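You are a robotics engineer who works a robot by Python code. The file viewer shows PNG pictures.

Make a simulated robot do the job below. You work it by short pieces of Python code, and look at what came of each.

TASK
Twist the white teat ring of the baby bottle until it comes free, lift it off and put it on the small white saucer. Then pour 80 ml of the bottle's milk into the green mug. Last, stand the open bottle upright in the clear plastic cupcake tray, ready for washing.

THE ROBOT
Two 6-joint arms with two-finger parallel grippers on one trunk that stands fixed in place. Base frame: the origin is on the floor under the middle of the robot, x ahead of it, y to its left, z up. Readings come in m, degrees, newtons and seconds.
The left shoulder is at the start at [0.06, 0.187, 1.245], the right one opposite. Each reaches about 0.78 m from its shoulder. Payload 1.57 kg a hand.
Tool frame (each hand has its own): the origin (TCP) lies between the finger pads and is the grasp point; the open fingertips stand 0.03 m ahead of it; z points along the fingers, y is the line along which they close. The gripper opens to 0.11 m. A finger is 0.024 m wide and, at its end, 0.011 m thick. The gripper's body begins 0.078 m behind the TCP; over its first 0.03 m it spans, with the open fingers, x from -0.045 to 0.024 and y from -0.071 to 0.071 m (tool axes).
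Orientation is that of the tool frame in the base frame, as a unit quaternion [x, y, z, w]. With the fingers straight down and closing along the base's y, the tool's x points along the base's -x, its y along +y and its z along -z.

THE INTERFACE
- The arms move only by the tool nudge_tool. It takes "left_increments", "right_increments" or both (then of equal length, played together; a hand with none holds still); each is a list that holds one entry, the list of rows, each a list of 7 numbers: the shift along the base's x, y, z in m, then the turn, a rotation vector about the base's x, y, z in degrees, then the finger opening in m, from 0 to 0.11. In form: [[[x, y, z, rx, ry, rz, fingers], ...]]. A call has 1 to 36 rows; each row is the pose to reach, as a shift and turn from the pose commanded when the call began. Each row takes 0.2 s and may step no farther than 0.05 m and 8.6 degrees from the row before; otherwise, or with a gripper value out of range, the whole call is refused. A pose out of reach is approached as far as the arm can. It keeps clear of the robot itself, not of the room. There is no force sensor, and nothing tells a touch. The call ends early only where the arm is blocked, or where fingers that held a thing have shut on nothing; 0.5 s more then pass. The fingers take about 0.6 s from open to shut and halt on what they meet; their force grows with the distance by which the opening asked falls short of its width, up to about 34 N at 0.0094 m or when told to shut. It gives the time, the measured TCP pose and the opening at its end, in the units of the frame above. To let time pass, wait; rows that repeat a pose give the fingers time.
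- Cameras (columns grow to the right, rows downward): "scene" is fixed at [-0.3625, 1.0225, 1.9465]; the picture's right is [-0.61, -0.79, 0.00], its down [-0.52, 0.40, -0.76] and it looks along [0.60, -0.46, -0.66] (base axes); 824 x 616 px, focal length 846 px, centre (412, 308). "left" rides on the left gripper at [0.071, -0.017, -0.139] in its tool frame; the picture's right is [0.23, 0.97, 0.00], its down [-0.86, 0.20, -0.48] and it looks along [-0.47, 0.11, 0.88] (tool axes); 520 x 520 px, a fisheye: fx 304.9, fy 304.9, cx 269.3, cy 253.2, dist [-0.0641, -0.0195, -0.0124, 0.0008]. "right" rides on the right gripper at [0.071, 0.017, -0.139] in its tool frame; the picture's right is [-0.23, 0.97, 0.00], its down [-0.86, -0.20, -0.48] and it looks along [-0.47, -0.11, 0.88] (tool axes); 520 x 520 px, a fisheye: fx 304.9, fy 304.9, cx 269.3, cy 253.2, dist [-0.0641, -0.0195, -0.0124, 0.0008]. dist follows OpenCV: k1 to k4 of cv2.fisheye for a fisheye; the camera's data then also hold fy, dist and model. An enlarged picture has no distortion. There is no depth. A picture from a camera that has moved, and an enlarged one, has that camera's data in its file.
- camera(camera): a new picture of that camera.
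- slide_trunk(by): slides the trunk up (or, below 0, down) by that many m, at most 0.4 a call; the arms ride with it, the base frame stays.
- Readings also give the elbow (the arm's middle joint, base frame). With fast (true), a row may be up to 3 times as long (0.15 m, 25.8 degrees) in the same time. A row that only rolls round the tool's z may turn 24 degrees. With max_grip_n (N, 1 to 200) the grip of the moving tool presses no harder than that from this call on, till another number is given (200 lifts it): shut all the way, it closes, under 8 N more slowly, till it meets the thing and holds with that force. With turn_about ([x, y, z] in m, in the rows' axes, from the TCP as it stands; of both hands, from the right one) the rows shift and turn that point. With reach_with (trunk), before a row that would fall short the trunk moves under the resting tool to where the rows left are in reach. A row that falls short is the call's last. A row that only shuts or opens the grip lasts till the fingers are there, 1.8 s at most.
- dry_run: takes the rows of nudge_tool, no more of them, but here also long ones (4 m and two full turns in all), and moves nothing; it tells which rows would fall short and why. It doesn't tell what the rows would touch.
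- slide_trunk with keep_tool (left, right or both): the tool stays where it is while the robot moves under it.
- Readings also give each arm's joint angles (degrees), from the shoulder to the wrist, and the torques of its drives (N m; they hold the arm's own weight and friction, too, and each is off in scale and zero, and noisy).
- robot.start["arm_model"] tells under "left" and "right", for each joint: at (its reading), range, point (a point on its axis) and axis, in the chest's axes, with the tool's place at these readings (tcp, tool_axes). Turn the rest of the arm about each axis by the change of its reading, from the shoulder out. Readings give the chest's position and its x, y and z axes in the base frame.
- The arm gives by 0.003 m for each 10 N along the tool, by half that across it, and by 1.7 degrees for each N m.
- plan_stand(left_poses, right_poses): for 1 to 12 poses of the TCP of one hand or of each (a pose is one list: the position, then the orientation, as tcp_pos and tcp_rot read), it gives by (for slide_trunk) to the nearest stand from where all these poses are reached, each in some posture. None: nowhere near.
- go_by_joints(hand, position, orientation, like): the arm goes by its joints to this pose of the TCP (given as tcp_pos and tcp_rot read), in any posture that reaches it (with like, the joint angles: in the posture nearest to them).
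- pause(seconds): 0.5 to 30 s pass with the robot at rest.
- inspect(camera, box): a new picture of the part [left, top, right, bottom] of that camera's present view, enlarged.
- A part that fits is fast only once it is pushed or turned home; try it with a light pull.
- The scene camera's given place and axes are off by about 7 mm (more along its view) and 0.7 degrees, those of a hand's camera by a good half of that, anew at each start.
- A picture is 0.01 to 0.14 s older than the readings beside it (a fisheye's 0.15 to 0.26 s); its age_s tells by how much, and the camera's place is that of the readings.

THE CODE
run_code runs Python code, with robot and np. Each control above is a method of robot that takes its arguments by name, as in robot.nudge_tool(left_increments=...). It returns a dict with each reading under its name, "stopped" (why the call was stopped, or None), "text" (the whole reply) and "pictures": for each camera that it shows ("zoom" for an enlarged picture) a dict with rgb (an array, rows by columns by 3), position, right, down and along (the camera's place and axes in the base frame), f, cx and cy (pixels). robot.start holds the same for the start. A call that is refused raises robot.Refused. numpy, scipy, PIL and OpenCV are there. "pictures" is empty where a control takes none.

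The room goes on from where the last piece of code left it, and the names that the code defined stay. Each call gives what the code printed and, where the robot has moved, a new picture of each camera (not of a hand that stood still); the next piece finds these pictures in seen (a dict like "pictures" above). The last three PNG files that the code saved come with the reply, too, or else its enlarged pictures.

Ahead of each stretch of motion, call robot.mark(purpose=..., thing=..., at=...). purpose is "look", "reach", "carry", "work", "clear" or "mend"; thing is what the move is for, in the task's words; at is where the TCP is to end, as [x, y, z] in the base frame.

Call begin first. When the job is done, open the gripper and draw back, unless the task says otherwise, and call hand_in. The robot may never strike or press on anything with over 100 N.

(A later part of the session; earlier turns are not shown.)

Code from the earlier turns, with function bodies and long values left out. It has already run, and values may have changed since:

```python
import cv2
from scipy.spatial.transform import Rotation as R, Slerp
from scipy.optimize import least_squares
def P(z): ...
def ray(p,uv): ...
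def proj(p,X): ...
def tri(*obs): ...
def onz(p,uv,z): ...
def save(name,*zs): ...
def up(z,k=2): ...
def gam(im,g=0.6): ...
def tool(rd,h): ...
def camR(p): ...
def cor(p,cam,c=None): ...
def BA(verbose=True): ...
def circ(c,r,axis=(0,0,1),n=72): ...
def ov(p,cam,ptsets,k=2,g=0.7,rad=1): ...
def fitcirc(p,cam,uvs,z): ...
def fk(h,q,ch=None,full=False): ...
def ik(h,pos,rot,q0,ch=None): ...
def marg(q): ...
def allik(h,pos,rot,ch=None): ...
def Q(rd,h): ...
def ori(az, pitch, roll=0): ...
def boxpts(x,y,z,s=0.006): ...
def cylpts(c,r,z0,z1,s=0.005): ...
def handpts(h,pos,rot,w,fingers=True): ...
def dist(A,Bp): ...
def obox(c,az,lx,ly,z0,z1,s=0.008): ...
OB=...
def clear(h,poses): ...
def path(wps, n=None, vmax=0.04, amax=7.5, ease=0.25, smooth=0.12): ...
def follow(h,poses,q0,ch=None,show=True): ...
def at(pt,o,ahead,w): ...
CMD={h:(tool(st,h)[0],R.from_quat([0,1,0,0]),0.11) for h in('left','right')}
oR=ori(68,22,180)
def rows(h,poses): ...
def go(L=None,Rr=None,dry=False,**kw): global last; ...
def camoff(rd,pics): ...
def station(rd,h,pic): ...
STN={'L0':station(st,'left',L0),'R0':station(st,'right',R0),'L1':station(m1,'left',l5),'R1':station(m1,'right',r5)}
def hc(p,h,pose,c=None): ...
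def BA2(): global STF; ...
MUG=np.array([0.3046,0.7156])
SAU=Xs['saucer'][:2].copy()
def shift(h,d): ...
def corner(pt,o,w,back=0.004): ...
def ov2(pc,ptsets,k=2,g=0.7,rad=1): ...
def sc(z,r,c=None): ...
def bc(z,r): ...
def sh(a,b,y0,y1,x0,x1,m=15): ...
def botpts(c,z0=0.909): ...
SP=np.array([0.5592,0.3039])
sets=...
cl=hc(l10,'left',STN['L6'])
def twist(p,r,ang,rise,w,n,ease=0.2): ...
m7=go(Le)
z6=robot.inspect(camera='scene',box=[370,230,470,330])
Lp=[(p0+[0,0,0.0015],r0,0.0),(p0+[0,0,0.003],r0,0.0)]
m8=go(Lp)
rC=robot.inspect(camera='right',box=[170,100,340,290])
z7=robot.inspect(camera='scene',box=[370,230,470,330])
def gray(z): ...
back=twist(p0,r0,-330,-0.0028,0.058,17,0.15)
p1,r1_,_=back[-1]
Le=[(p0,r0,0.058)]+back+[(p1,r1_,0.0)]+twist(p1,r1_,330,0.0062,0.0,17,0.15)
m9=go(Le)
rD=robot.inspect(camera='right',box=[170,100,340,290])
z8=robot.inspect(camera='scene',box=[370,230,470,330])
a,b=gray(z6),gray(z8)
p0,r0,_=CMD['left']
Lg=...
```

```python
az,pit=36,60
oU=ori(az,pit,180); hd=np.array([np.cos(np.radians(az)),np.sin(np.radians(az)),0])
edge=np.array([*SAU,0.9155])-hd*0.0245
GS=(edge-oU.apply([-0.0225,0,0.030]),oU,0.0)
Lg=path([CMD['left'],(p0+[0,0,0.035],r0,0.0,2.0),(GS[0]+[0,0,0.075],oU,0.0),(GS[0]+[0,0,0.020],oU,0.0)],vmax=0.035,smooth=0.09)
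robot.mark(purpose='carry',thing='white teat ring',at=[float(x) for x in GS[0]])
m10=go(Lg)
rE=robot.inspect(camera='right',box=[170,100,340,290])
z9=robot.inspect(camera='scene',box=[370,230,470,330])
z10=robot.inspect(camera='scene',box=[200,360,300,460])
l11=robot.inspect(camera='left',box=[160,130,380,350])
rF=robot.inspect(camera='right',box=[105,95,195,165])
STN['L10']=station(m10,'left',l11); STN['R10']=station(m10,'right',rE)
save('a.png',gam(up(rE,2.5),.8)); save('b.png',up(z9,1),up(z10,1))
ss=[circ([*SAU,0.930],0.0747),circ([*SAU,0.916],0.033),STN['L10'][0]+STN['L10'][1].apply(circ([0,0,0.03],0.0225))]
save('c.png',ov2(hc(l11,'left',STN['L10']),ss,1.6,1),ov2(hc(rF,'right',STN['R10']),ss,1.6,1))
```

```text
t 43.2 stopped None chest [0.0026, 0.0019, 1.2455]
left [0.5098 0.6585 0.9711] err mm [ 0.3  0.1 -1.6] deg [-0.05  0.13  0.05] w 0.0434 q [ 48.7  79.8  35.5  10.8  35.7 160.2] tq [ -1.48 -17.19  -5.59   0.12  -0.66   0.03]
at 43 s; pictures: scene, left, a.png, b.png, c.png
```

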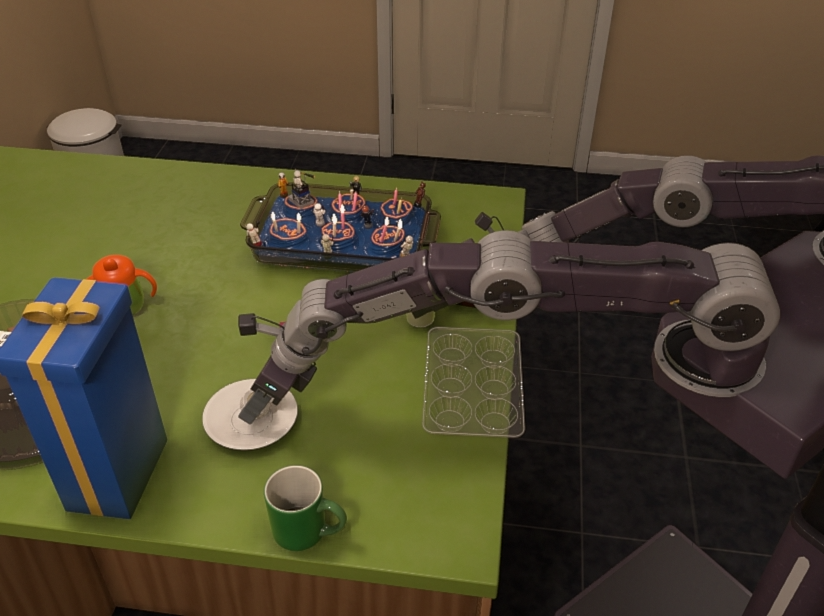

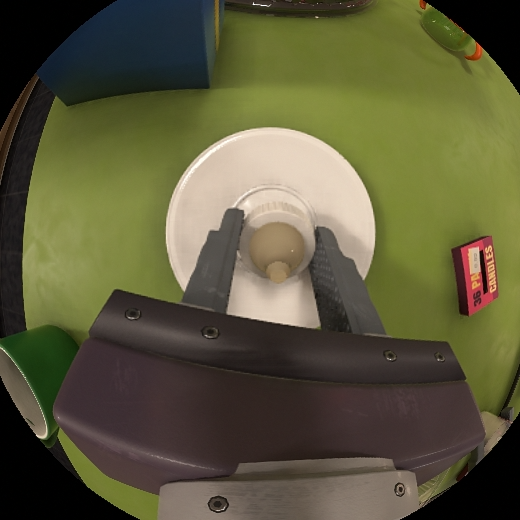

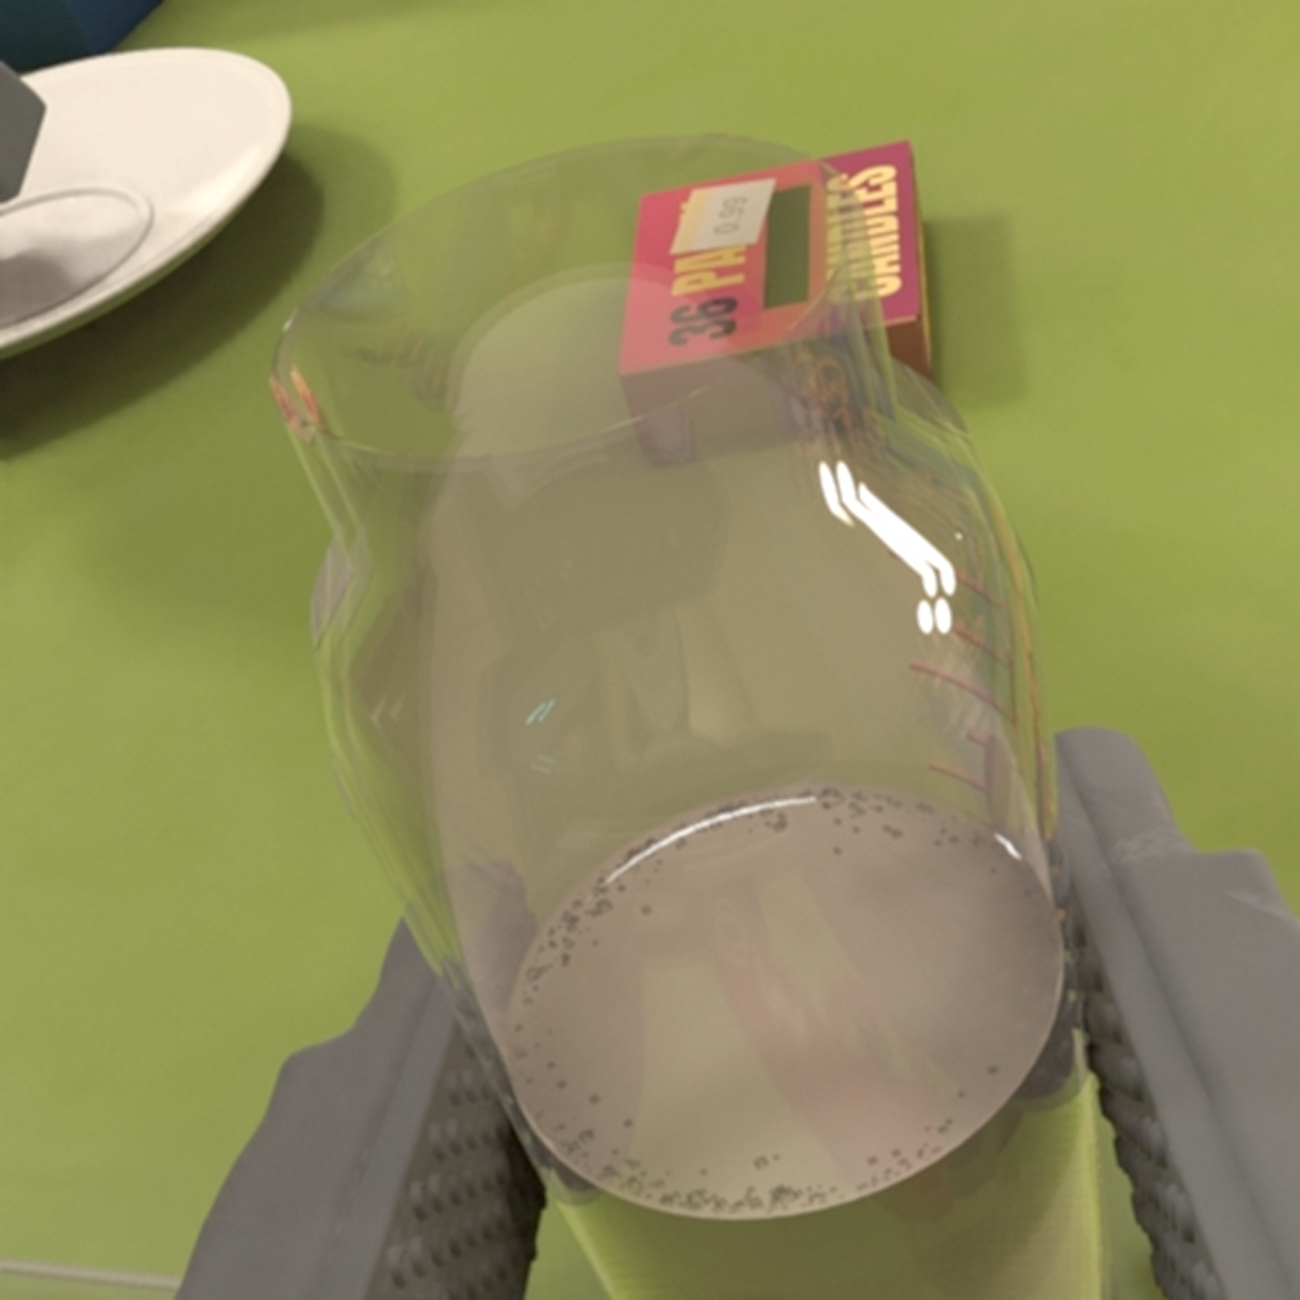

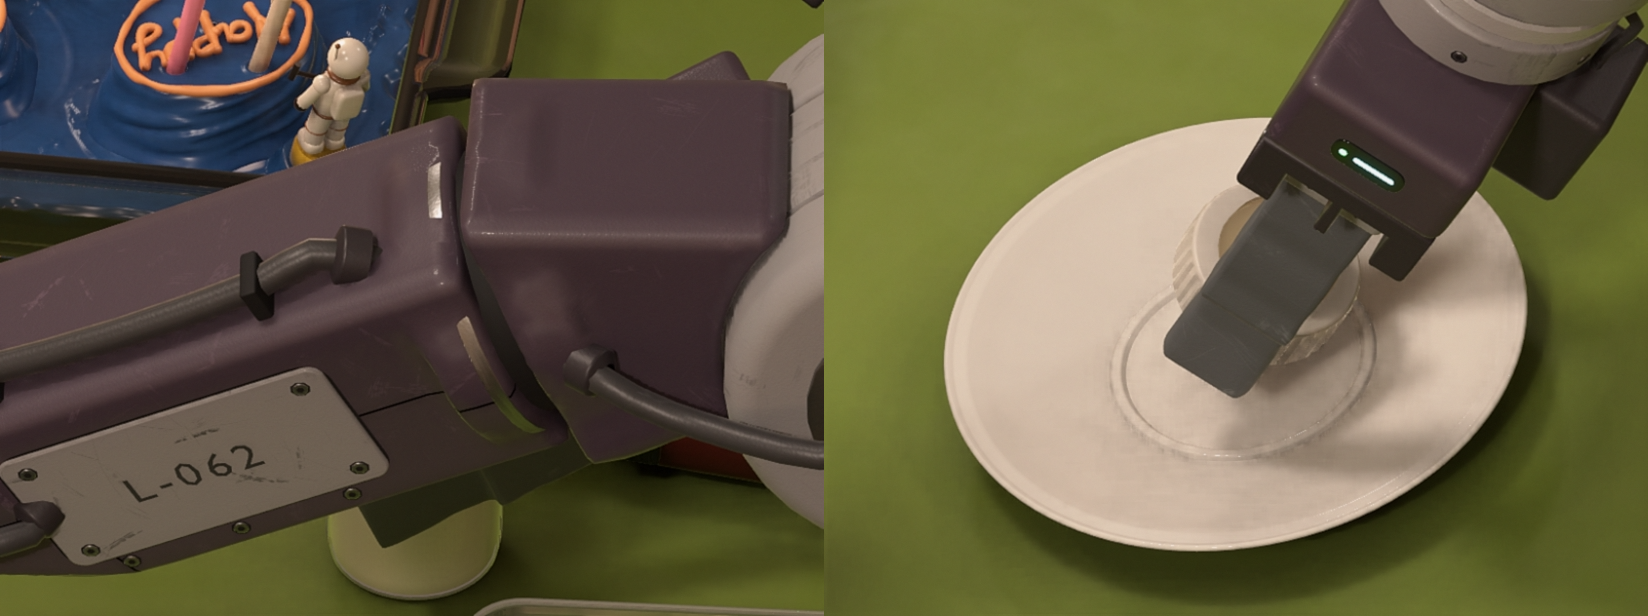

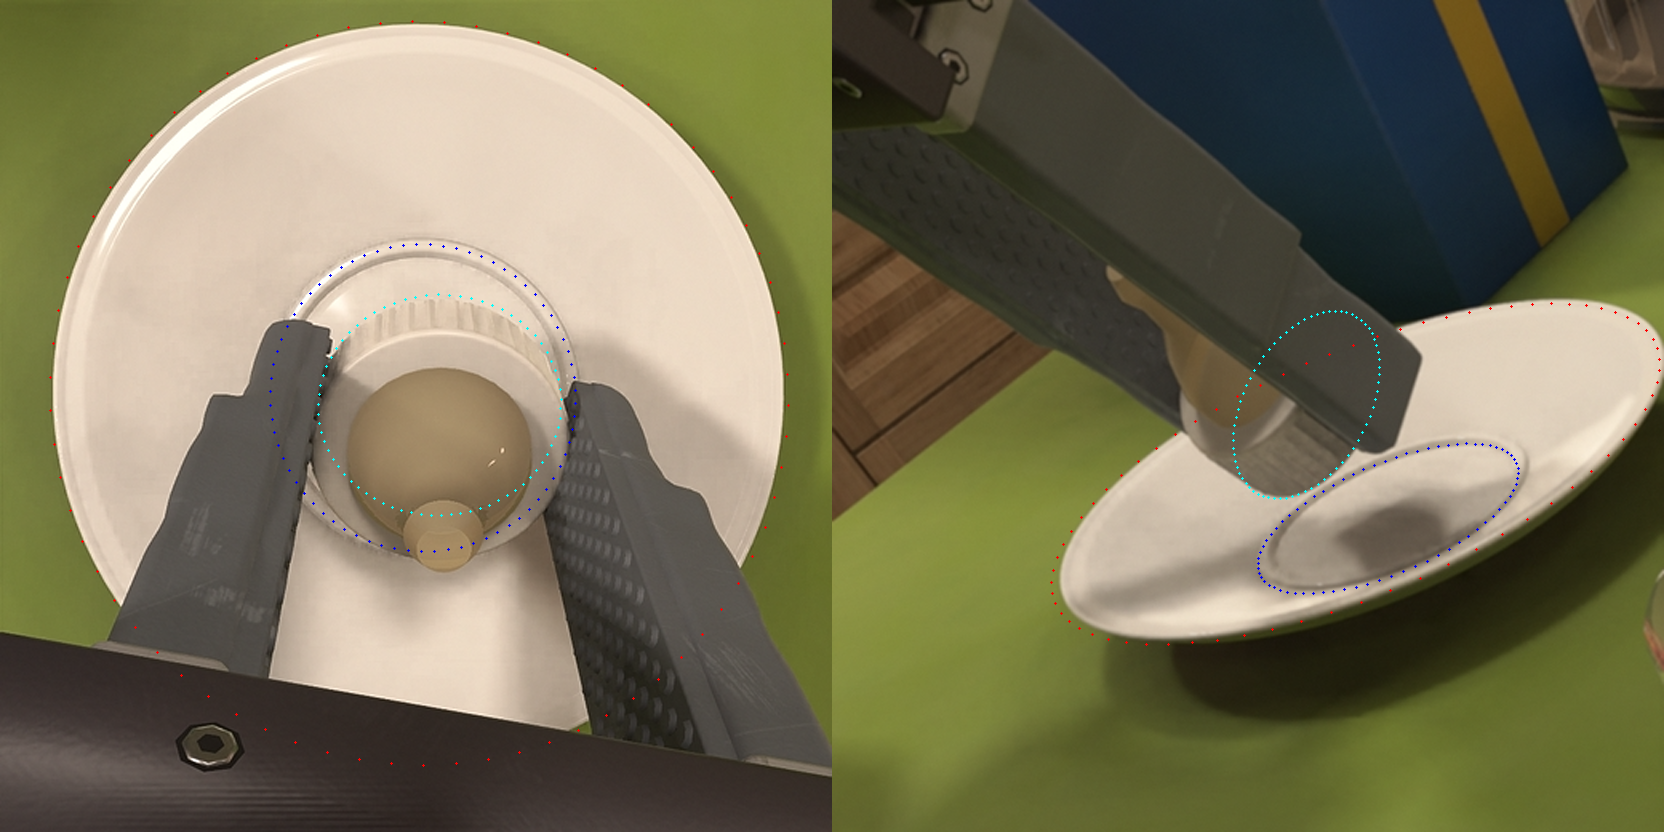

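```python
print(STN['L10'][0]-CMD['left'][0])
p0,r0,_=CMD['left']
Lh=path([CMD['left'],(p0-[0,0,0.019],r0,0.0)],n=4,ease=0.4)
robot.mark(purpose='carry',thing='white teat ring',at=[float(x) for x in p0-[0,0,0.0235]])
m11=go(Lh)
p0,r0,_=CMD['left']
Lh=path([CMD['left'],(p0-[0,0,0.0045]+hd*0.002,r0,0.0)],n=4,ease=0.4)
m12=go(Lh,max_grip_n=2)
rF=robot.inspect(camera='right',box=[105,95,195,165])
z10=robot.inspect(camera='scene',box=[200,360,300,460])
save('a.png',ov2(hc(rF,'right',STN['R10']),ss[:2],2,1)); save('b.png',up(z10,1))
```

```text
[-3.74933706e-05 -4.63614318e-05 -1.43039092e-03]
t 44.5 stopped None chest [0.0027, 0.002, 1.2455]
left [0.5101 0.6582 0.9544] err mm [ 0.6 -0.2  0.7] deg [ 0.13 -0.08  0.1 ] w 0.0434 q [ 48.6  83.2  32.5  10.9  35.1 160.1] tq [ -1.34 -17.5   -5.28   0.11  -0.74   0.02]
t 45.6 stopped None chest [0.0026, 0.0017, 1.2456]
left [0.5111 0.6611 0.9529] err mm [-0.   1.5  3.7] deg [ 0.13 -0.08  0.1 ] w 0.0445 q [ 48.6  85.8  27.4  10.1  37.5 161. ] tq [ -1.87 -14.59  -3.55   0.19  -0.08  -0.03]
at 46 s; pictures: scene, left, a.png, b.png
```

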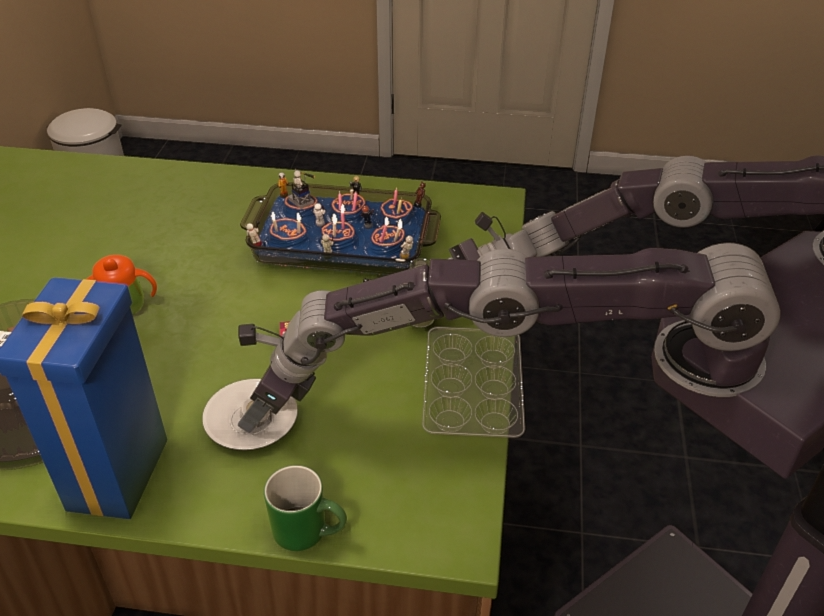

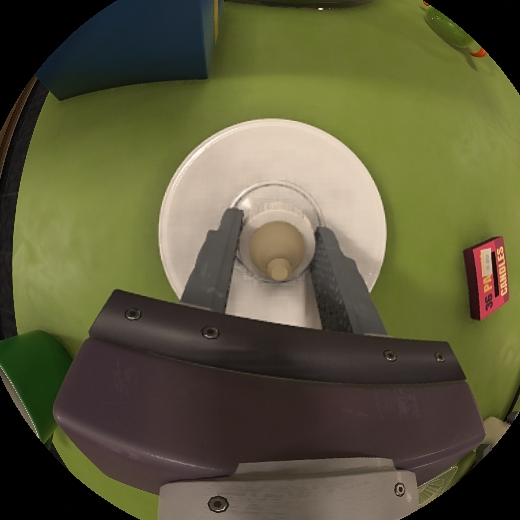

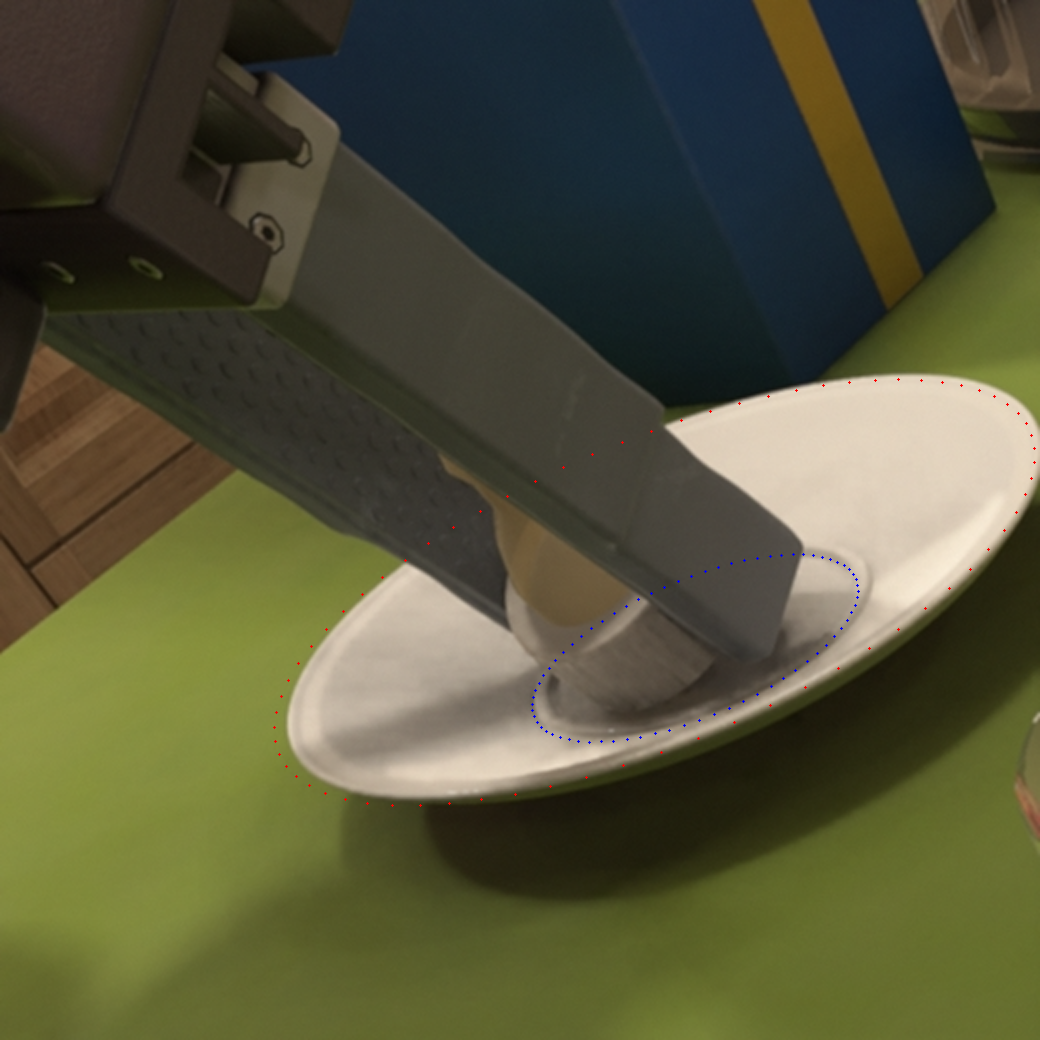

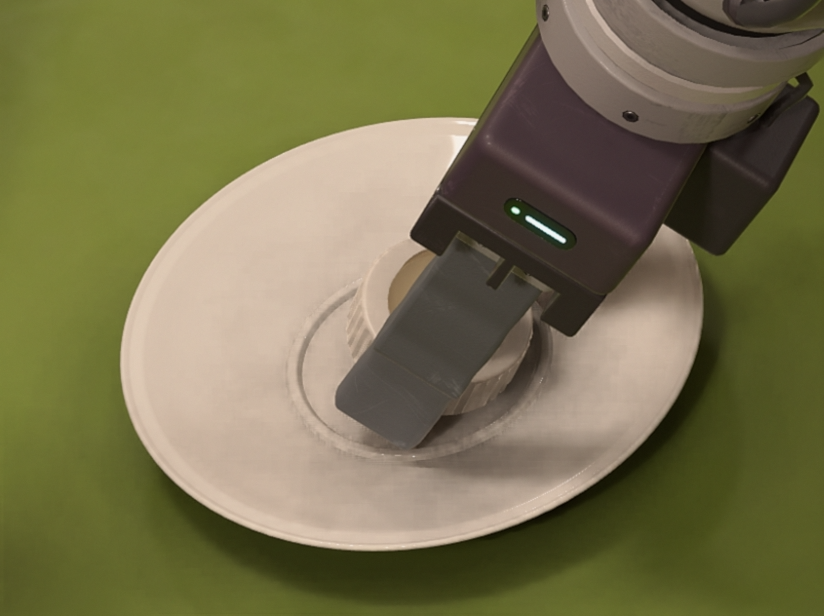

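```python
p0,r0,_=CMD['left']; pr,rr,_=CMD['right']
oW=ori(22,55,180)
Li=[(p0,r0,0.053)]+path([(p0,r0,0.053),(p0+[0,0,0.03]-hd*0.012,r0,0.07,1.5),(p0+np.array([-0.02,-0.045,0.085]),oW,0.085)],n=9,smooth=0.15)
RW=at([*SP,0.975],oR,0.135,0.085)
Ri=[(pr,rr,0.085)]+path([(pr,rr,0.085),RW],n=9)
follow('left',Li,Q(m12,'left')); follow('right',Ri,Q(m12,'right'))
robot.mark(purpose='clear',thing='white teat ring',at=[float(x) for x in Li[-1][0]])
m13=go(Li,Ri)
z10=robot.inspect(camera='scene',box=[200,360,300,460])
rG=robot.inspect(camera='right',box=[205,105,325,245])
STN['R13']=station(m13,'right',rG)
save('a.png',gam(up(rG,2.5),.8)); save('b.png',up(z10,1))
```

```text
left n 10 end [ 51.  59.  69.  40.  26. 119.] margin 10.2 maxstep [ 1.  5.  7.  7.  3. 10.] min|q6| 26.0 minq4 21.0 err 0.0
right n 10 end [-24.  65.  91. 126.  52.  20.] margin 32.9 maxstep [ 2.  5. 10.  5.  3.  7.] min|q6| 34.0 minq4 35.0 err 0.0
t 49.3 stopped None chest [0.0023, 0.0014, 1.2455]
left [0.4906 0.6154 1.0343] err mm [-0.5  0.8  0.1] deg [-0.    0.01  0.24] w 0.0845 q [ 51.1  58.6  69.8  40.3  25.5 118.3] tq [ -1.2  -15.8   -4.41   0.41  -0.49   0.  ]
right [0.5129 0.1879 1.0241] err mm [ 0.6  0.1 -1.5] deg [-0.26 -0.01  0.23] w 0.0849 q [-24.1  65.   92.  126.   52.7  19.8] tq [  0.33 -14.33  -3.74   0.35   1.31  -0.1 ]
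at 49 s; pictures: scene, right, left, a.png, b.png
```

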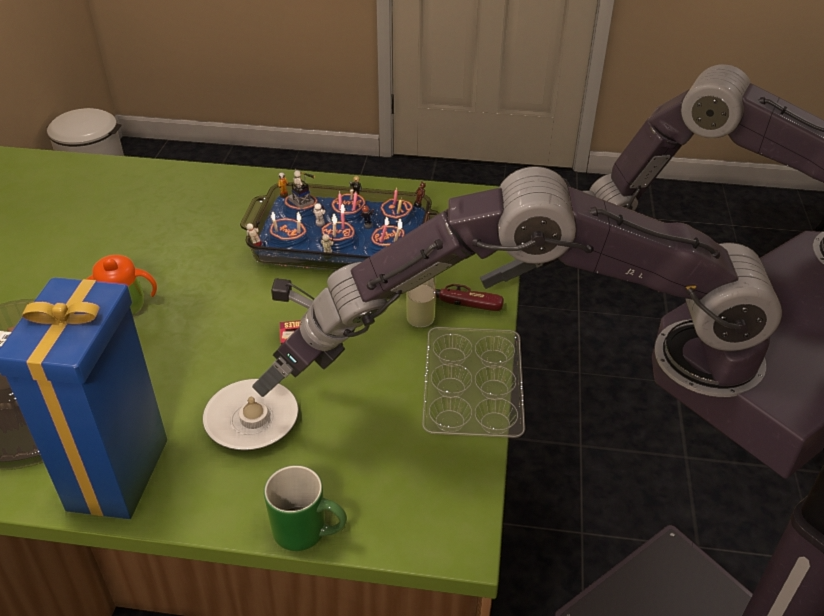

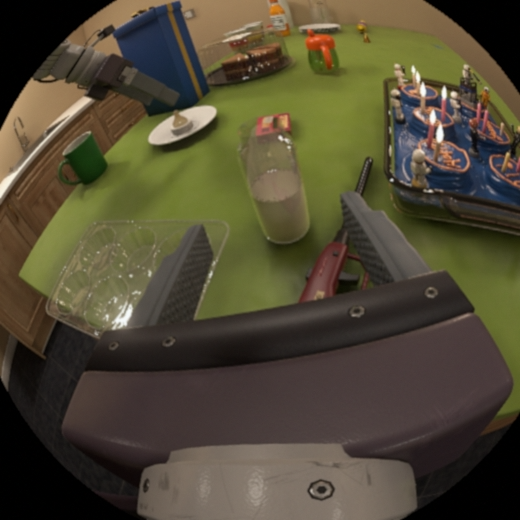

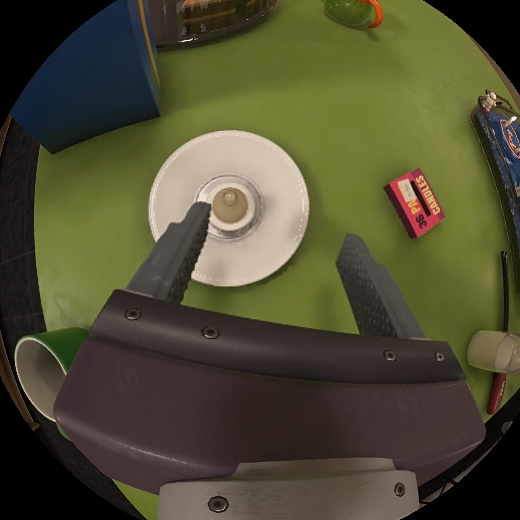

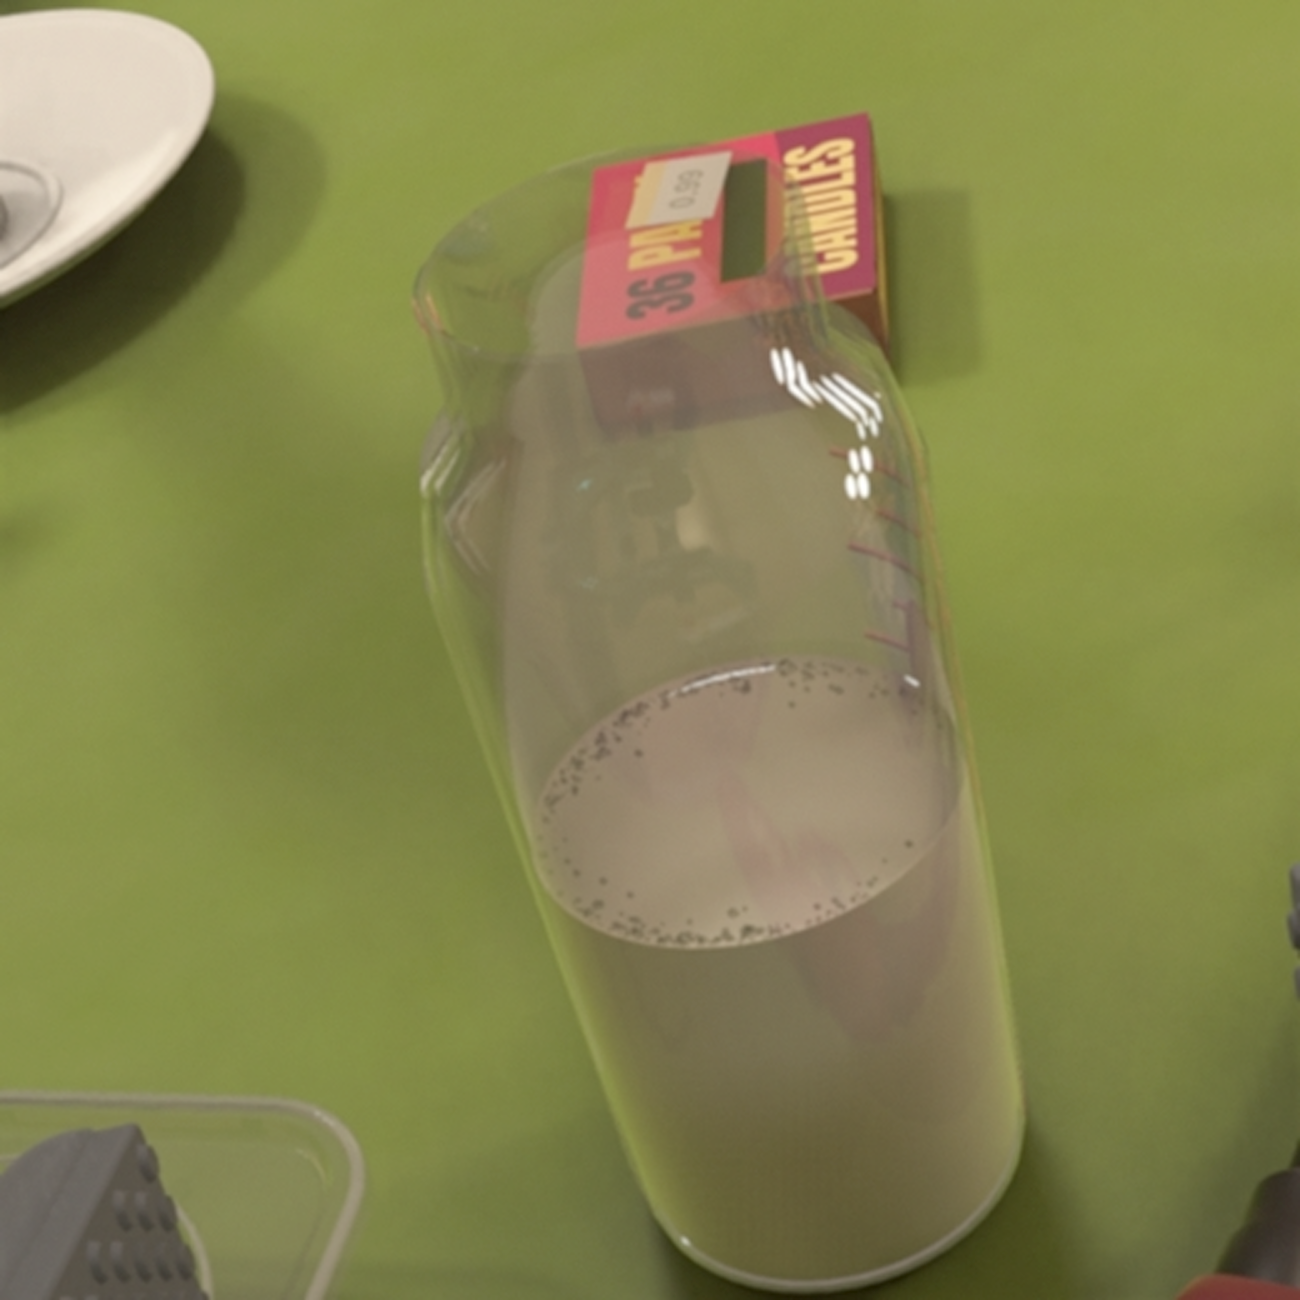

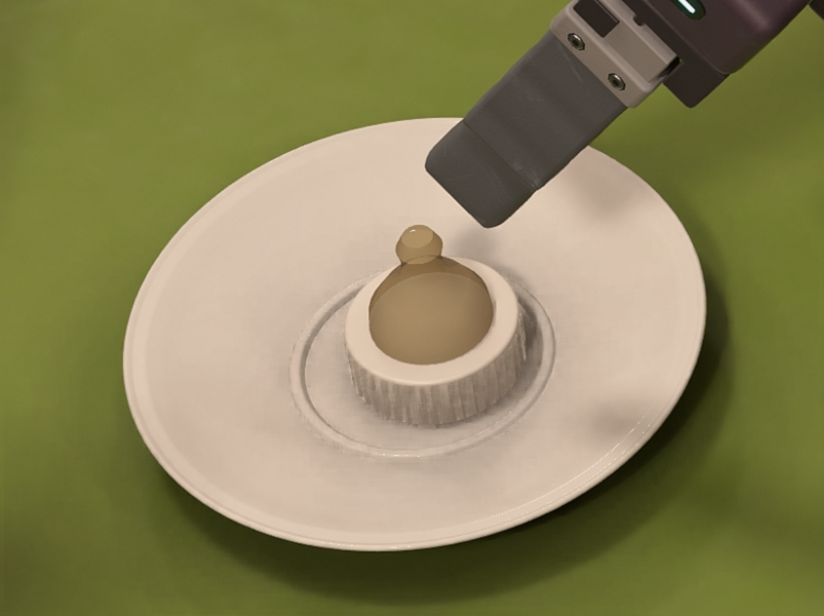

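```python
cG=hc(rG,'right',STN['R13']); cE=hc(rE,'right',STN['R10'])
def sil(c,uv,ax):
    o,d=ray(c,uv); t=((ax-o[:2])@d[:2])/(d[:2]@d[:2]); X=o+t*d; return np.linalg.norm(X[:2]-ax),X[2]
def oncyl(c,uv,ax,r,far=True):
    o,d=ray(c,uv); a=d[:2]@d[:2]; b=(o[:2]-ax)@d[:2]; cc=(o[:2]-ax)@(o[:2]-ax)-r*r; t=(-b+(1 if far else -1)*np.sqrt(b*b-a*cc))/a; return o+t*d
def fitc(c,uvs,k,ax=None,r=None,z=None):
    def f(x):
        X=np.array([onz(c,np.array(uv)/k,x[2])[:2] for uv in uvs]); e=list(np.linalg.norm(X-x[:2],axis=1)-x[3])
        if r is not None: e.append(10*(x[3]-r))
        if z is not None: e.append(10*(x[2]-z))
        if ax is not None: e+=list(0.05*(x[:2]-ax))
        return np.array(e)*1000
    X0=onz(c,np.mean(uvs,0)/k,z or 0.97)
    s=least_squares(f,[*X0,r or 0.024]); return s.x.round(4),np.abs(s.fun).max().round(2)
milkG=[(531,840),(560,770),(640,700),(785,657),(900,680),(961,770),(920,862),(820,925),(690,950),(570,915)]
milkE=[(506,1030),(545,930),(650,840),(840,787),(980,830),(1063,960),(1010,1100),(890,1190),(740,1220),(570,1172)]
print('milk G',fitc(cG,milkG,2.5,r=0.0245),fitc(cG,milkG,2.5,z=0.9712))
print('milk E',fitc(cE,milkE,2.5,r=0.0245),fitc(cE,milkE,2.5,z=0.9712))
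axG=fitc(cG,milkG,2.5,z=0.9712)[0][:2]; axE=fitc(cE,milkE,2.5,z=0.9712)[0][:2]
print('G sil',[np.round(sil(cG,np.array(uv)/2.5,axG),4) for uv in[(428,598),(530,890),(640,1185),(930,455),(975,770),(1022,1090),(428,345),(443,398),(822,270)]])
print('E sil',[np.round(sil(cE,np.array(uv)/2.5,axE),4) for uv in[(352,830),(410,930),(1040,610),(1056,790),(335,535),(300,455),(890,355),(880,280),(312,630),(965,425)]])
print('lip E',fitc(cE,[(272,375),(330,272),(480,180),(690,133),(820,160),(870,230),(640,432),(440,470),(320,448)],2.5,ax=axE))
print('lip G',fitc(cG,[(411,300),(450,228),(560,168),(690,143),(790,172),(540,366),(440,345)],2.5,ax=axG))
print('marks',[oncyl(cG,np.array(uv)/2.5,axG,0.0262).round(4) for uv in[(830,453),(878,514),(848,547),(893,604),(865,635)]])
print('marksE',[oncyl(cE,np.array(uv)/2.5,axE,0.0262).round(4) for uv in[(955,628),(911,664),(968,735),(930,765)]])
ax6=np.array([0.5612,0.3033])
print('marksL',[oncyl(cl,np.array(uv)/2,ax6,0.0262,False).round(4) for uv in[(503,39),(506,57),(511,77),(516,99),(522,123)]])
sets=[sc(0.9712,0.0245,axG),sc(0.910,0.0235,axG),sc(0.913,0.0258,axG),sc(1.035,0.0195,axG),sc(1.023,0.0195,axG),sc(1.017,0.024,axG),sc(1.008,0.026,axG)]
save('a.png',ov2(cG,sets,2.5,.8))
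sets=[sc(0.9712,0.0245,axE),sc(1.035,0.018,axE),sc(1.035,0.0195,axE),sc(1.023,0.0195,axE),sc(1.017,0.024,axE),sc(1.008,0.026,axE)]
save('b.png',ov2(cE,sets,2.5,.8))
```

```text
milk G (array([0.5586, 0.3003, 0.9718, 0.0245]), np.float64(0.38)) (array([0.5589, 0.301 , 0.9712, 0.0246]), np.float64(0.38))
milk E (array([0.5603, 0.3022, 0.9728, 0.0245]), np.float64(0.33)) (array([0.5607, 0.3036, 0.9712, 0.0248]), np.float64(0.33))
G sil [array([0.0261, 1.0079]), array([0.0261, 0.9689]), array([0.0253, 0.9182]), array([0.0262, 1.0082]), array([0.0257, 0.9688]), array([0.0252, 0.9175]), array([0.0183, 1.0324]), array([0.0185, 1.027 ]), array([0.019 , 1.0289])]
E sil [array([0.0263, 1.0072]), array([0.026 , 0.9964]), array([0.0263, 1.0072]), array([0.026 , 0.9898]), array([0.0185, 1.0275]), array([0.0183, 1.0333]), array([0.019 , 1.0275]), array([0.0192, 1.0325]), array([0.0224, 1.0225]), array([0.023 , 1.0221])]
lip E (array([0.5609, 0.3029, 1.0368, 0.0184]), np.float64(0.26))
lip G (array([0.5589, 0.3008, 1.0357, 0.0188]), np.float64(0.2))
marks [array([0.582 , 0.3134, 0.9979]), array([0.5841, 0.3083, 0.9918]), array([0.582 , 0.3134, 0.9861]), array([0.584 , 0.3085, 0.9801]), array([0.582 , 0.3134, 0.9743])]
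marksE [array([0.5861, 0.3102, 0.993 ]), array([0.5839, 0.3157, 0.9868]), array([0.5859, 0.3108, 0.9808]), array([0.5839, 0.3158, 0.9749])]
marksL [array([0.5845, 0.3152, 0.9554]), array([0.5845, 0.3153, 0.9669]), array([0.5845, 0.3152, 0.9783]), array([0.5846, 0.3152, 0.9898]), array([0.5846, 0.3151, 1.0012])]
at 49 s; pictures: a.png, b.png
```

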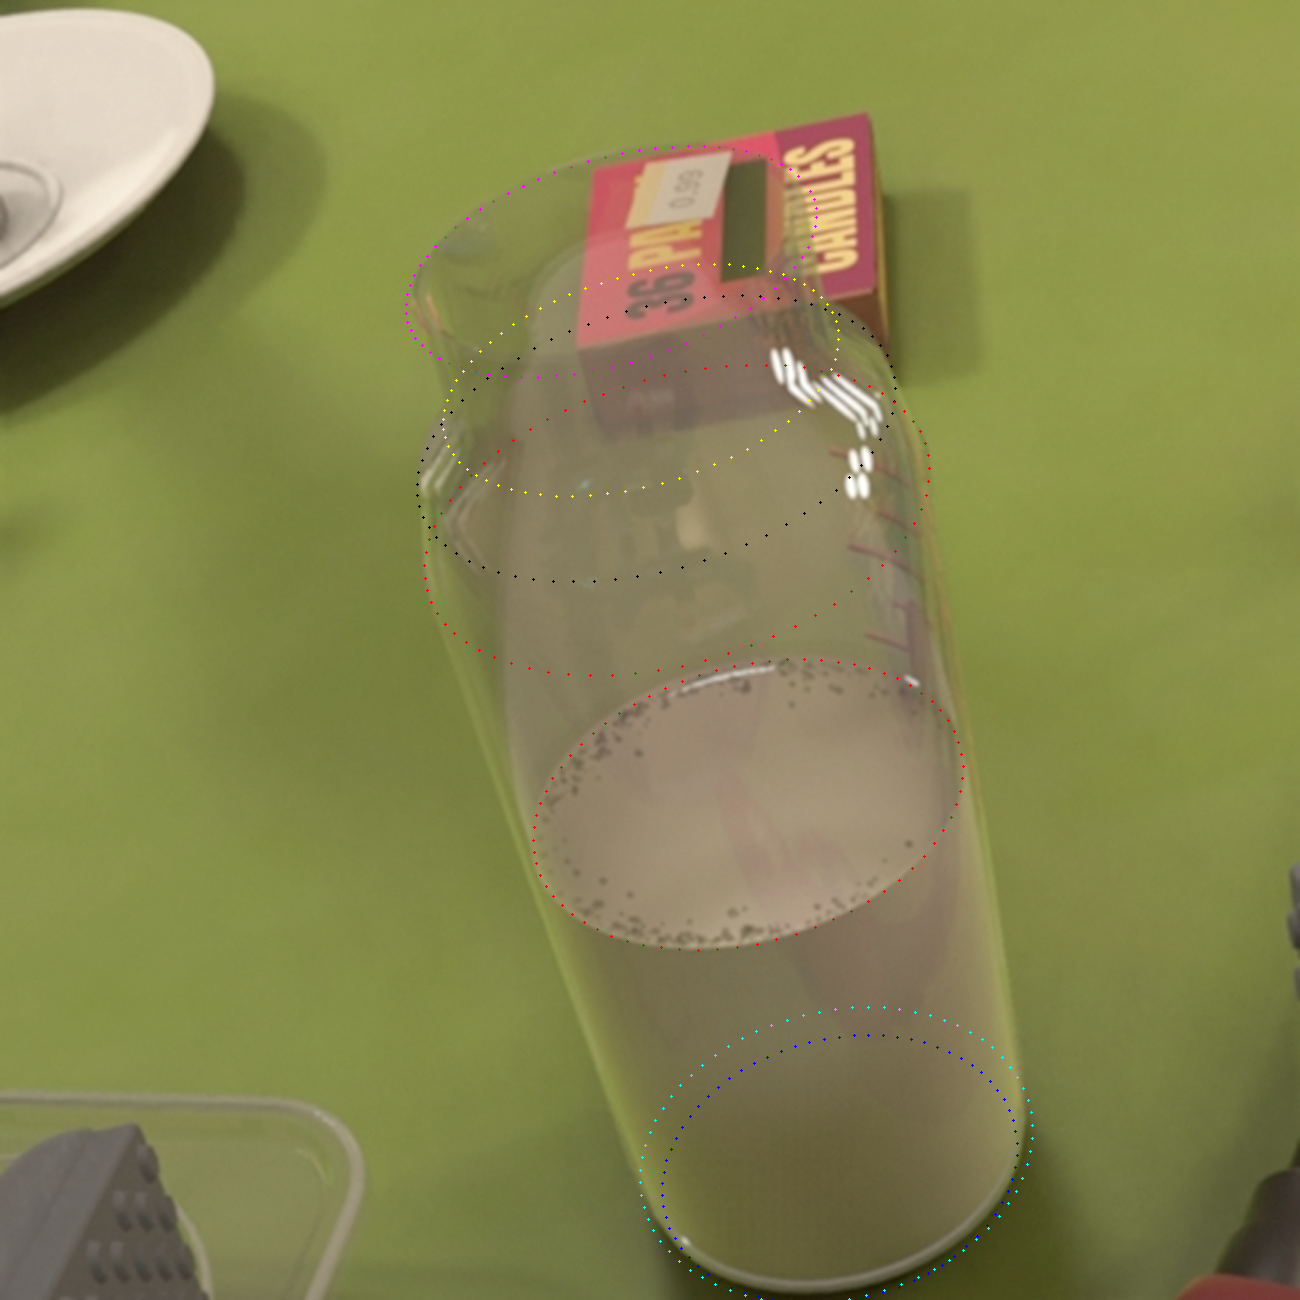

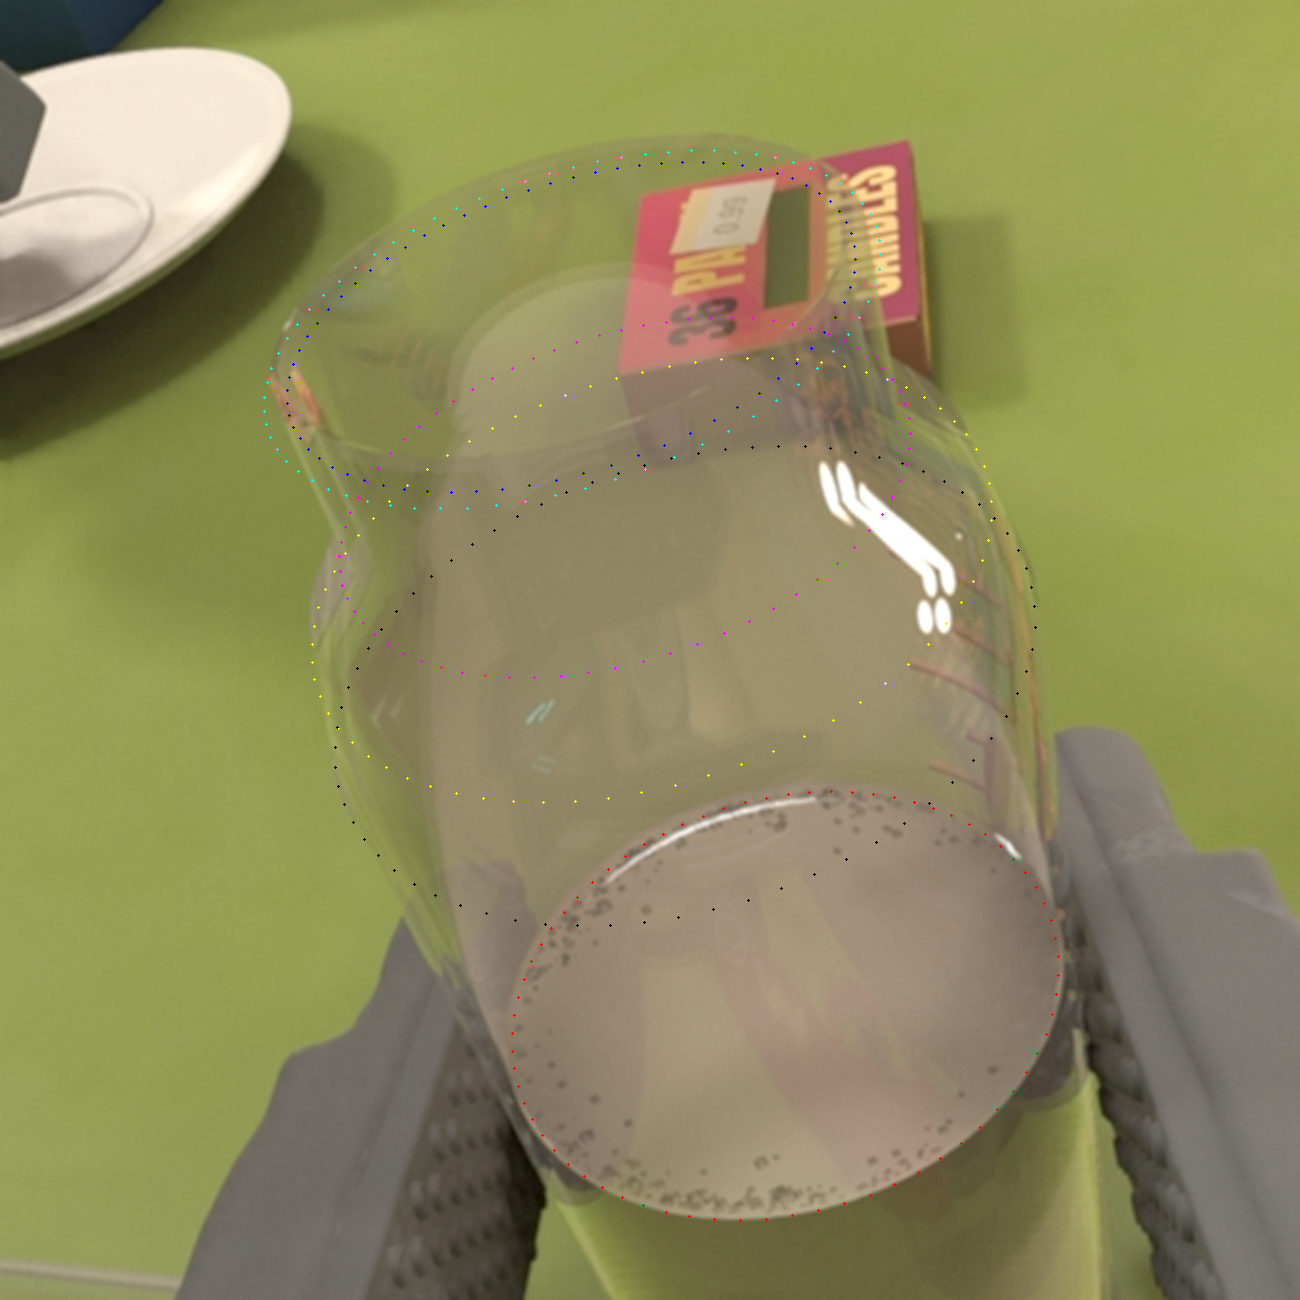

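```python
PZ=np.array([0.002,0.006,0.061,0.098,0.107,0.1135,0.1265]); PR=np.array([0.021,0.024,0.0246,0.0248,0.0224,0.0173,0.0173])
zz=np.linspace(PZ[0],PZ[-1],1000); rr_=np.interp(zz,PZ,PR); dz=zz[1]-zz[0]
def vup(h): return float((np.pi*rr_**2*dz)[zz<h].sum()*1e6)
def vtilt(th,head=0.0):
    t=np.radians(th); x0=PR[-1]-((PZ[-1]-zz)*np.cos(t)+head)/np.sin(t); c=np.clip(x0/rr_,-1,1)
    return float((rr_**2*(np.arccos(c)-c*np.sqrt(1-c*c))*dz).sum()*1e6)
print('V0',vup(0.0612),[(h,round(vup(h),1)) for h in(.016,.018,.02)])
for th in(60,66,70,72,74,76,78,80,82,84,86,87,88,89,90): print(th,[round(vtilt(th,h),1) for h in(0,.001,.002,.003)])
SP=np.array([0.5603,0.3028])
ZC=0.062; PIT=20
def pourpose(psi,dd,th,lip):
    d=np.array([np.cos(np.radians(dd)),np.sin(np.radians(dd)),0]); T=R.from_rotvec(np.cross([0,0,1],d)*np.radians(th))
    return (np.array(lip)-T.apply(d*0.018+[0,0,0.1265-ZC]),T*ori(psi,PIT,180),0.0)
def lipat(dd,back,h): return np.array([*(MUG-back*np.array([np.cos(np.radians(dd)),np.sin(np.radians(dd))])),1.005+h])
BOT=np.vstack([circ([0,0,z],np.interp(z,PZ,PR)+0.0015,n=36) for z in np.linspace(0,0.1265,40)])
def bottle_in(pose): return pose[0]+(pose[1]*ori(0,PIT,180).inv()).apply(BOT-[0,0,ZC])
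ha=np.radians(-145)
OB['mug']=np.vstack([cylpts(MUG,0.04,0.91,1.006,.003),obox(MUG+0.058*np.array([np.cos(ha),np.sin(ha)]),-145,0.04,0.016,0.925,0.995,.004)])
for psi,dd in[(10,100),(20,110),(10,70),(20,80),(30,90),(30,120),(45,105),(20,65),(20,-70),(40,-50),(40,-20)]:
    ps=[pourpose(psi,dd,th,lipat(dd,b,h)) for th,b,h in[(0,.07,.09),(45,.025,.045),(70,.01,.026),(88,.01,.02)]]
    print(psi,dd,[allik('left',p,r) for p,r,w in ps],[round(dist(handpts('left',p,r,0.052),OB['mug']),3) for p,r,w in ps],[round(dist(bottle_in(p),OB['mug']),3) for p in ps])
```

```text
V0 108.98439807531372 [(0.016, 24.7), (0.018, 28.3), (0.02, 32.0)]
60 [169.9, 172.9, 175.9, 178.8]
66 [153.2, 157.0, 160.7, 164.3]
70 [137.0, 141.5, 146.0, 150.4]
72 [126.4, 131.5, 136.4, 141.2]
74 [114.4, 119.7, 125.0, 130.2]
76 [101.6, 107.0, 112.5, 117.9]
78 [88.5, 94.0, 99.4, 105.0]
80 [75.5, 80.8, 86.3, 91.8]
82 [62.6, 67.8, 73.2, 78.6]
84 [50.2, 55.2, 60.4, 65.7]
86 [38.3, 43.1, 48.0, 53.1]
87 [32.7, 37.3, 42.1, 47.1]
88 [27.4, 31.8, 36.4, 41.3]
89 [22.3, 26.5, 31.0, 35.6]
90 [17.6, 21.6, 25.8, 30.2]
10 100 [[array([85., 66., 91., 96., 66., 24.])], [array([87., 81., 62., 80., 80., 84.])], [array([ 88.,  92.,  42.,  81.,  90., 117.])], [array([ 88.,  97.,  31.,  85.,  96., 139.])]] [0.015, 0.002, 0.001, 0.002] [0.022, 0.012, 0.005, 0.01]
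20 110 [[array([ 81.,  63., 101., 113.,  63.,  16.])], [array([85., 75., 78., 93., 73., 74.])], [array([ 86.,  83.,  64.,  90.,  82., 104.])], [array([ 87.,  86.,  59.,  92.,  87., 123.])]] [0.014, 0.002, 0.0, 0.001] [0.022, 0.012, 0.005, 0.01]
10 70 [[array([91., 66., 91., 90., 68., 25.])], [array([87., 74., 57., 56., 75., 99.])], [], []] [0.005, 0.001, 0.004, 0.014] [0.017, 0.012, 0.005, 0.01]
20 80 [[array([ 88.,  62., 103., 107.,  65.,  15.])], [array([86., 66., 75., 66., 63., 93.])], [array([ 85.,  83.,  34.,  53.,  87., 137.])], []] [0.005, 0.01, 0.01, 0.019] [0.022, 0.012, 0.005, 0.01]
30 90 [[array([ 82.,  60., 113., 126.,  66.,   6.])], [array([  84.,   61.,   88., -100.,  -54.,  -93.]), array([84., 61., 88., 80., 54., 87.])], [array([ 85.,  72.,  60.,  60.,  72., 130.])], [array([ 85.,  90.,  20.,  57.,  94., 164.])]] [0.005, 0.009, 0.016, 0.024] [0.022, 0.012, 0.005, 0.01]
30 120 [[array([ 75.,  61., 107., 131.,  62.,   9.])], [array([ 81.,  72.,  89., 108.,  69.,  66.])], [array([ 84.,  78.,  79., 104.,  77.,  94.])], [array([ 84.,  81.,  75., 104.,  83., 112.])]] [0.014, 0.003, 0.001, 0.005] [0.022, 0.012, 0.005, 0.01]
45 105 [[array([ 69.,  59., 120., 156.,  69.,   1.])], [array([  78.,   56.,  101.,  -74.,  -45., -105.]), array([ 78.,  56., 101., 106.,  45.,  75.])], [array([ 82.,  63.,  81.,  77.,  56., 123.])], [array([ 84.,  70.,  64.,  68.,  71., 148.])]] [0.005, 0.009, 0.016, 0.024] [0.022, 0.012, 0.005, 0.01]
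20 65 [[array([ 91.,  63., 101., 103.,  66.,  16.])], [array([ 85.,  63.,  72.,  54.,  61., 100.])], [], []] [0.006, 0.001, 0.003, 0.014] [0.01, 0.012, 0.005, 0.01]
20 -70 [[], [array([ 87.,  83.,  58., 111.,  56.,  -9.])], [array([ 86.,  82.,  66., 125.,  63., -45.])], [array([ 86.,  84.,  66., 130.,  69., -65.])]] [0.014, 0.003, 0.008, 0.017] [0.022, 0.012, 0.005, 0.01]
40 -50 [[array([ 88.,  71.,  75., 115.,  51.,  32.]), array([  88.,   71.,   75.,  -65.,  -51., -148.])], [array([ 82.,  73.,  87., 148.,  58., -35.])], [array([ 79.,  75.,  89., 158.,  68., -65.])], [array([ 79.,  77.,  88., 161.,  75., -83.])]] [0.014, 0.003, 0.001, 0.005] [0.022, 0.012, 0.005, 0.01]
40 -20 [[array([ 92.,  67.,  89., 118.,  56.,  23.])], [array([ 78.,  57., 100., -22., -33., 142.]), array([ 78.,  57., 100., 158.,  33., -38.])], [array([ 68.,  55., 102.,  19., -34.,  92.]), array([  68.,   55.,  102., -161.,   34.,  -88.])], [array([ 62.,  56., 101.,  40., -42.,  64.]), array([  62.,   56.,  101., -140.,   42., -116.])]] [0.005, 0.009, 0.016, 0.024] [0.022, 0.012, 0.005, 0.01]
at 49 s; pictures: none, as the robot has not moved
```

```python
oG=ori(-25,PIT,180)
GB=at([*SP,0.910+ZC],oG,0.0,0.085)
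Lj=path([CMD['left'],at([*SP,0.910+ZC+0.004],oG,0.105,0.085),(*GB,1.5)],smooth=0.1)
follow('left',Lj,Q(m13,'left')); print(clear('left',Lj))
db=[round(dist(handpts('left',*p),botpts(SP)),3) for p in Lj]; dh=min(dist(handpts('left',*p),handpts('right',*CMD['right'])) for p in Lj); print(db,dh)
if min(db)>0.01 and dh>0.02:
    robot.mark(purpose='reach',thing='baby bottle',at=[float(x) for x in GB[0]])
    m14=go(Lj+[(GB[0],GB[1],0.0)],max_grip_n=200)
    l12=robot.inspect(camera='left',box=[190,100,400,320])
    rH=robot.inspect(camera='right',box=[205,105,325,245])
    z11=robot.inspect(camera='scene',box=[370,230,470,330])
    STN['L14']=station(m14,'left',l12); STN['R14']=station(m14,'right',rH)
    sets=[sc(0.9712,0.0246),sc(0.913,0.0245),sc(1.0365,0.0187),sc(1.017,0.024),sc(1.008,0.0262)]
    save('a.png',ov2(hc(l12,'left',STN['L14']),sets,2.5,.8)); save('b.png',ov2(hc(rH,'right',STN['R14']),sets,2,.8)); save('c.png',ov2(cor(z11,'scene'),sets,1.5))
```

```text
left n 16 end [ 36.  73.  96. 115.  65.  10.] margin 36.1 maxstep [ 4.  3.  8. 17.  7. 21.] min|q6| 24.0 minq4 70.0 err 0.0
{'tray': 0.02, 'lighter': 0.016, 'mug': 0.119, 'gift': 0.141, 'candles': 0.123, 'saucer': 0.066, 'counter': 0.04}
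[0.23, 0.218, 0.199, 0.172, 0.138, 0.105, 0.076, 0.056, 0.048, 0.043, 0.033, 0.02, 0.017, 0.017, 0.017, 0.017] 0.0411618310615987
t 54.5 stopped None chest [0.0026, 0.0021, 1.2455]
left [0.5617 0.3026 0.9723] err mm [ 1.4 -0.2  0.3] deg [ 0.06  0.   -0.05] w 0.052 q [ 35.9  72.7  97.  115.4  65.3   9.7] tq [ -0.92 -13.01  -2.65   0.28   0.89   0.04]
at 55 s; pictures: scene, left, a.png, b.png, c.png
```

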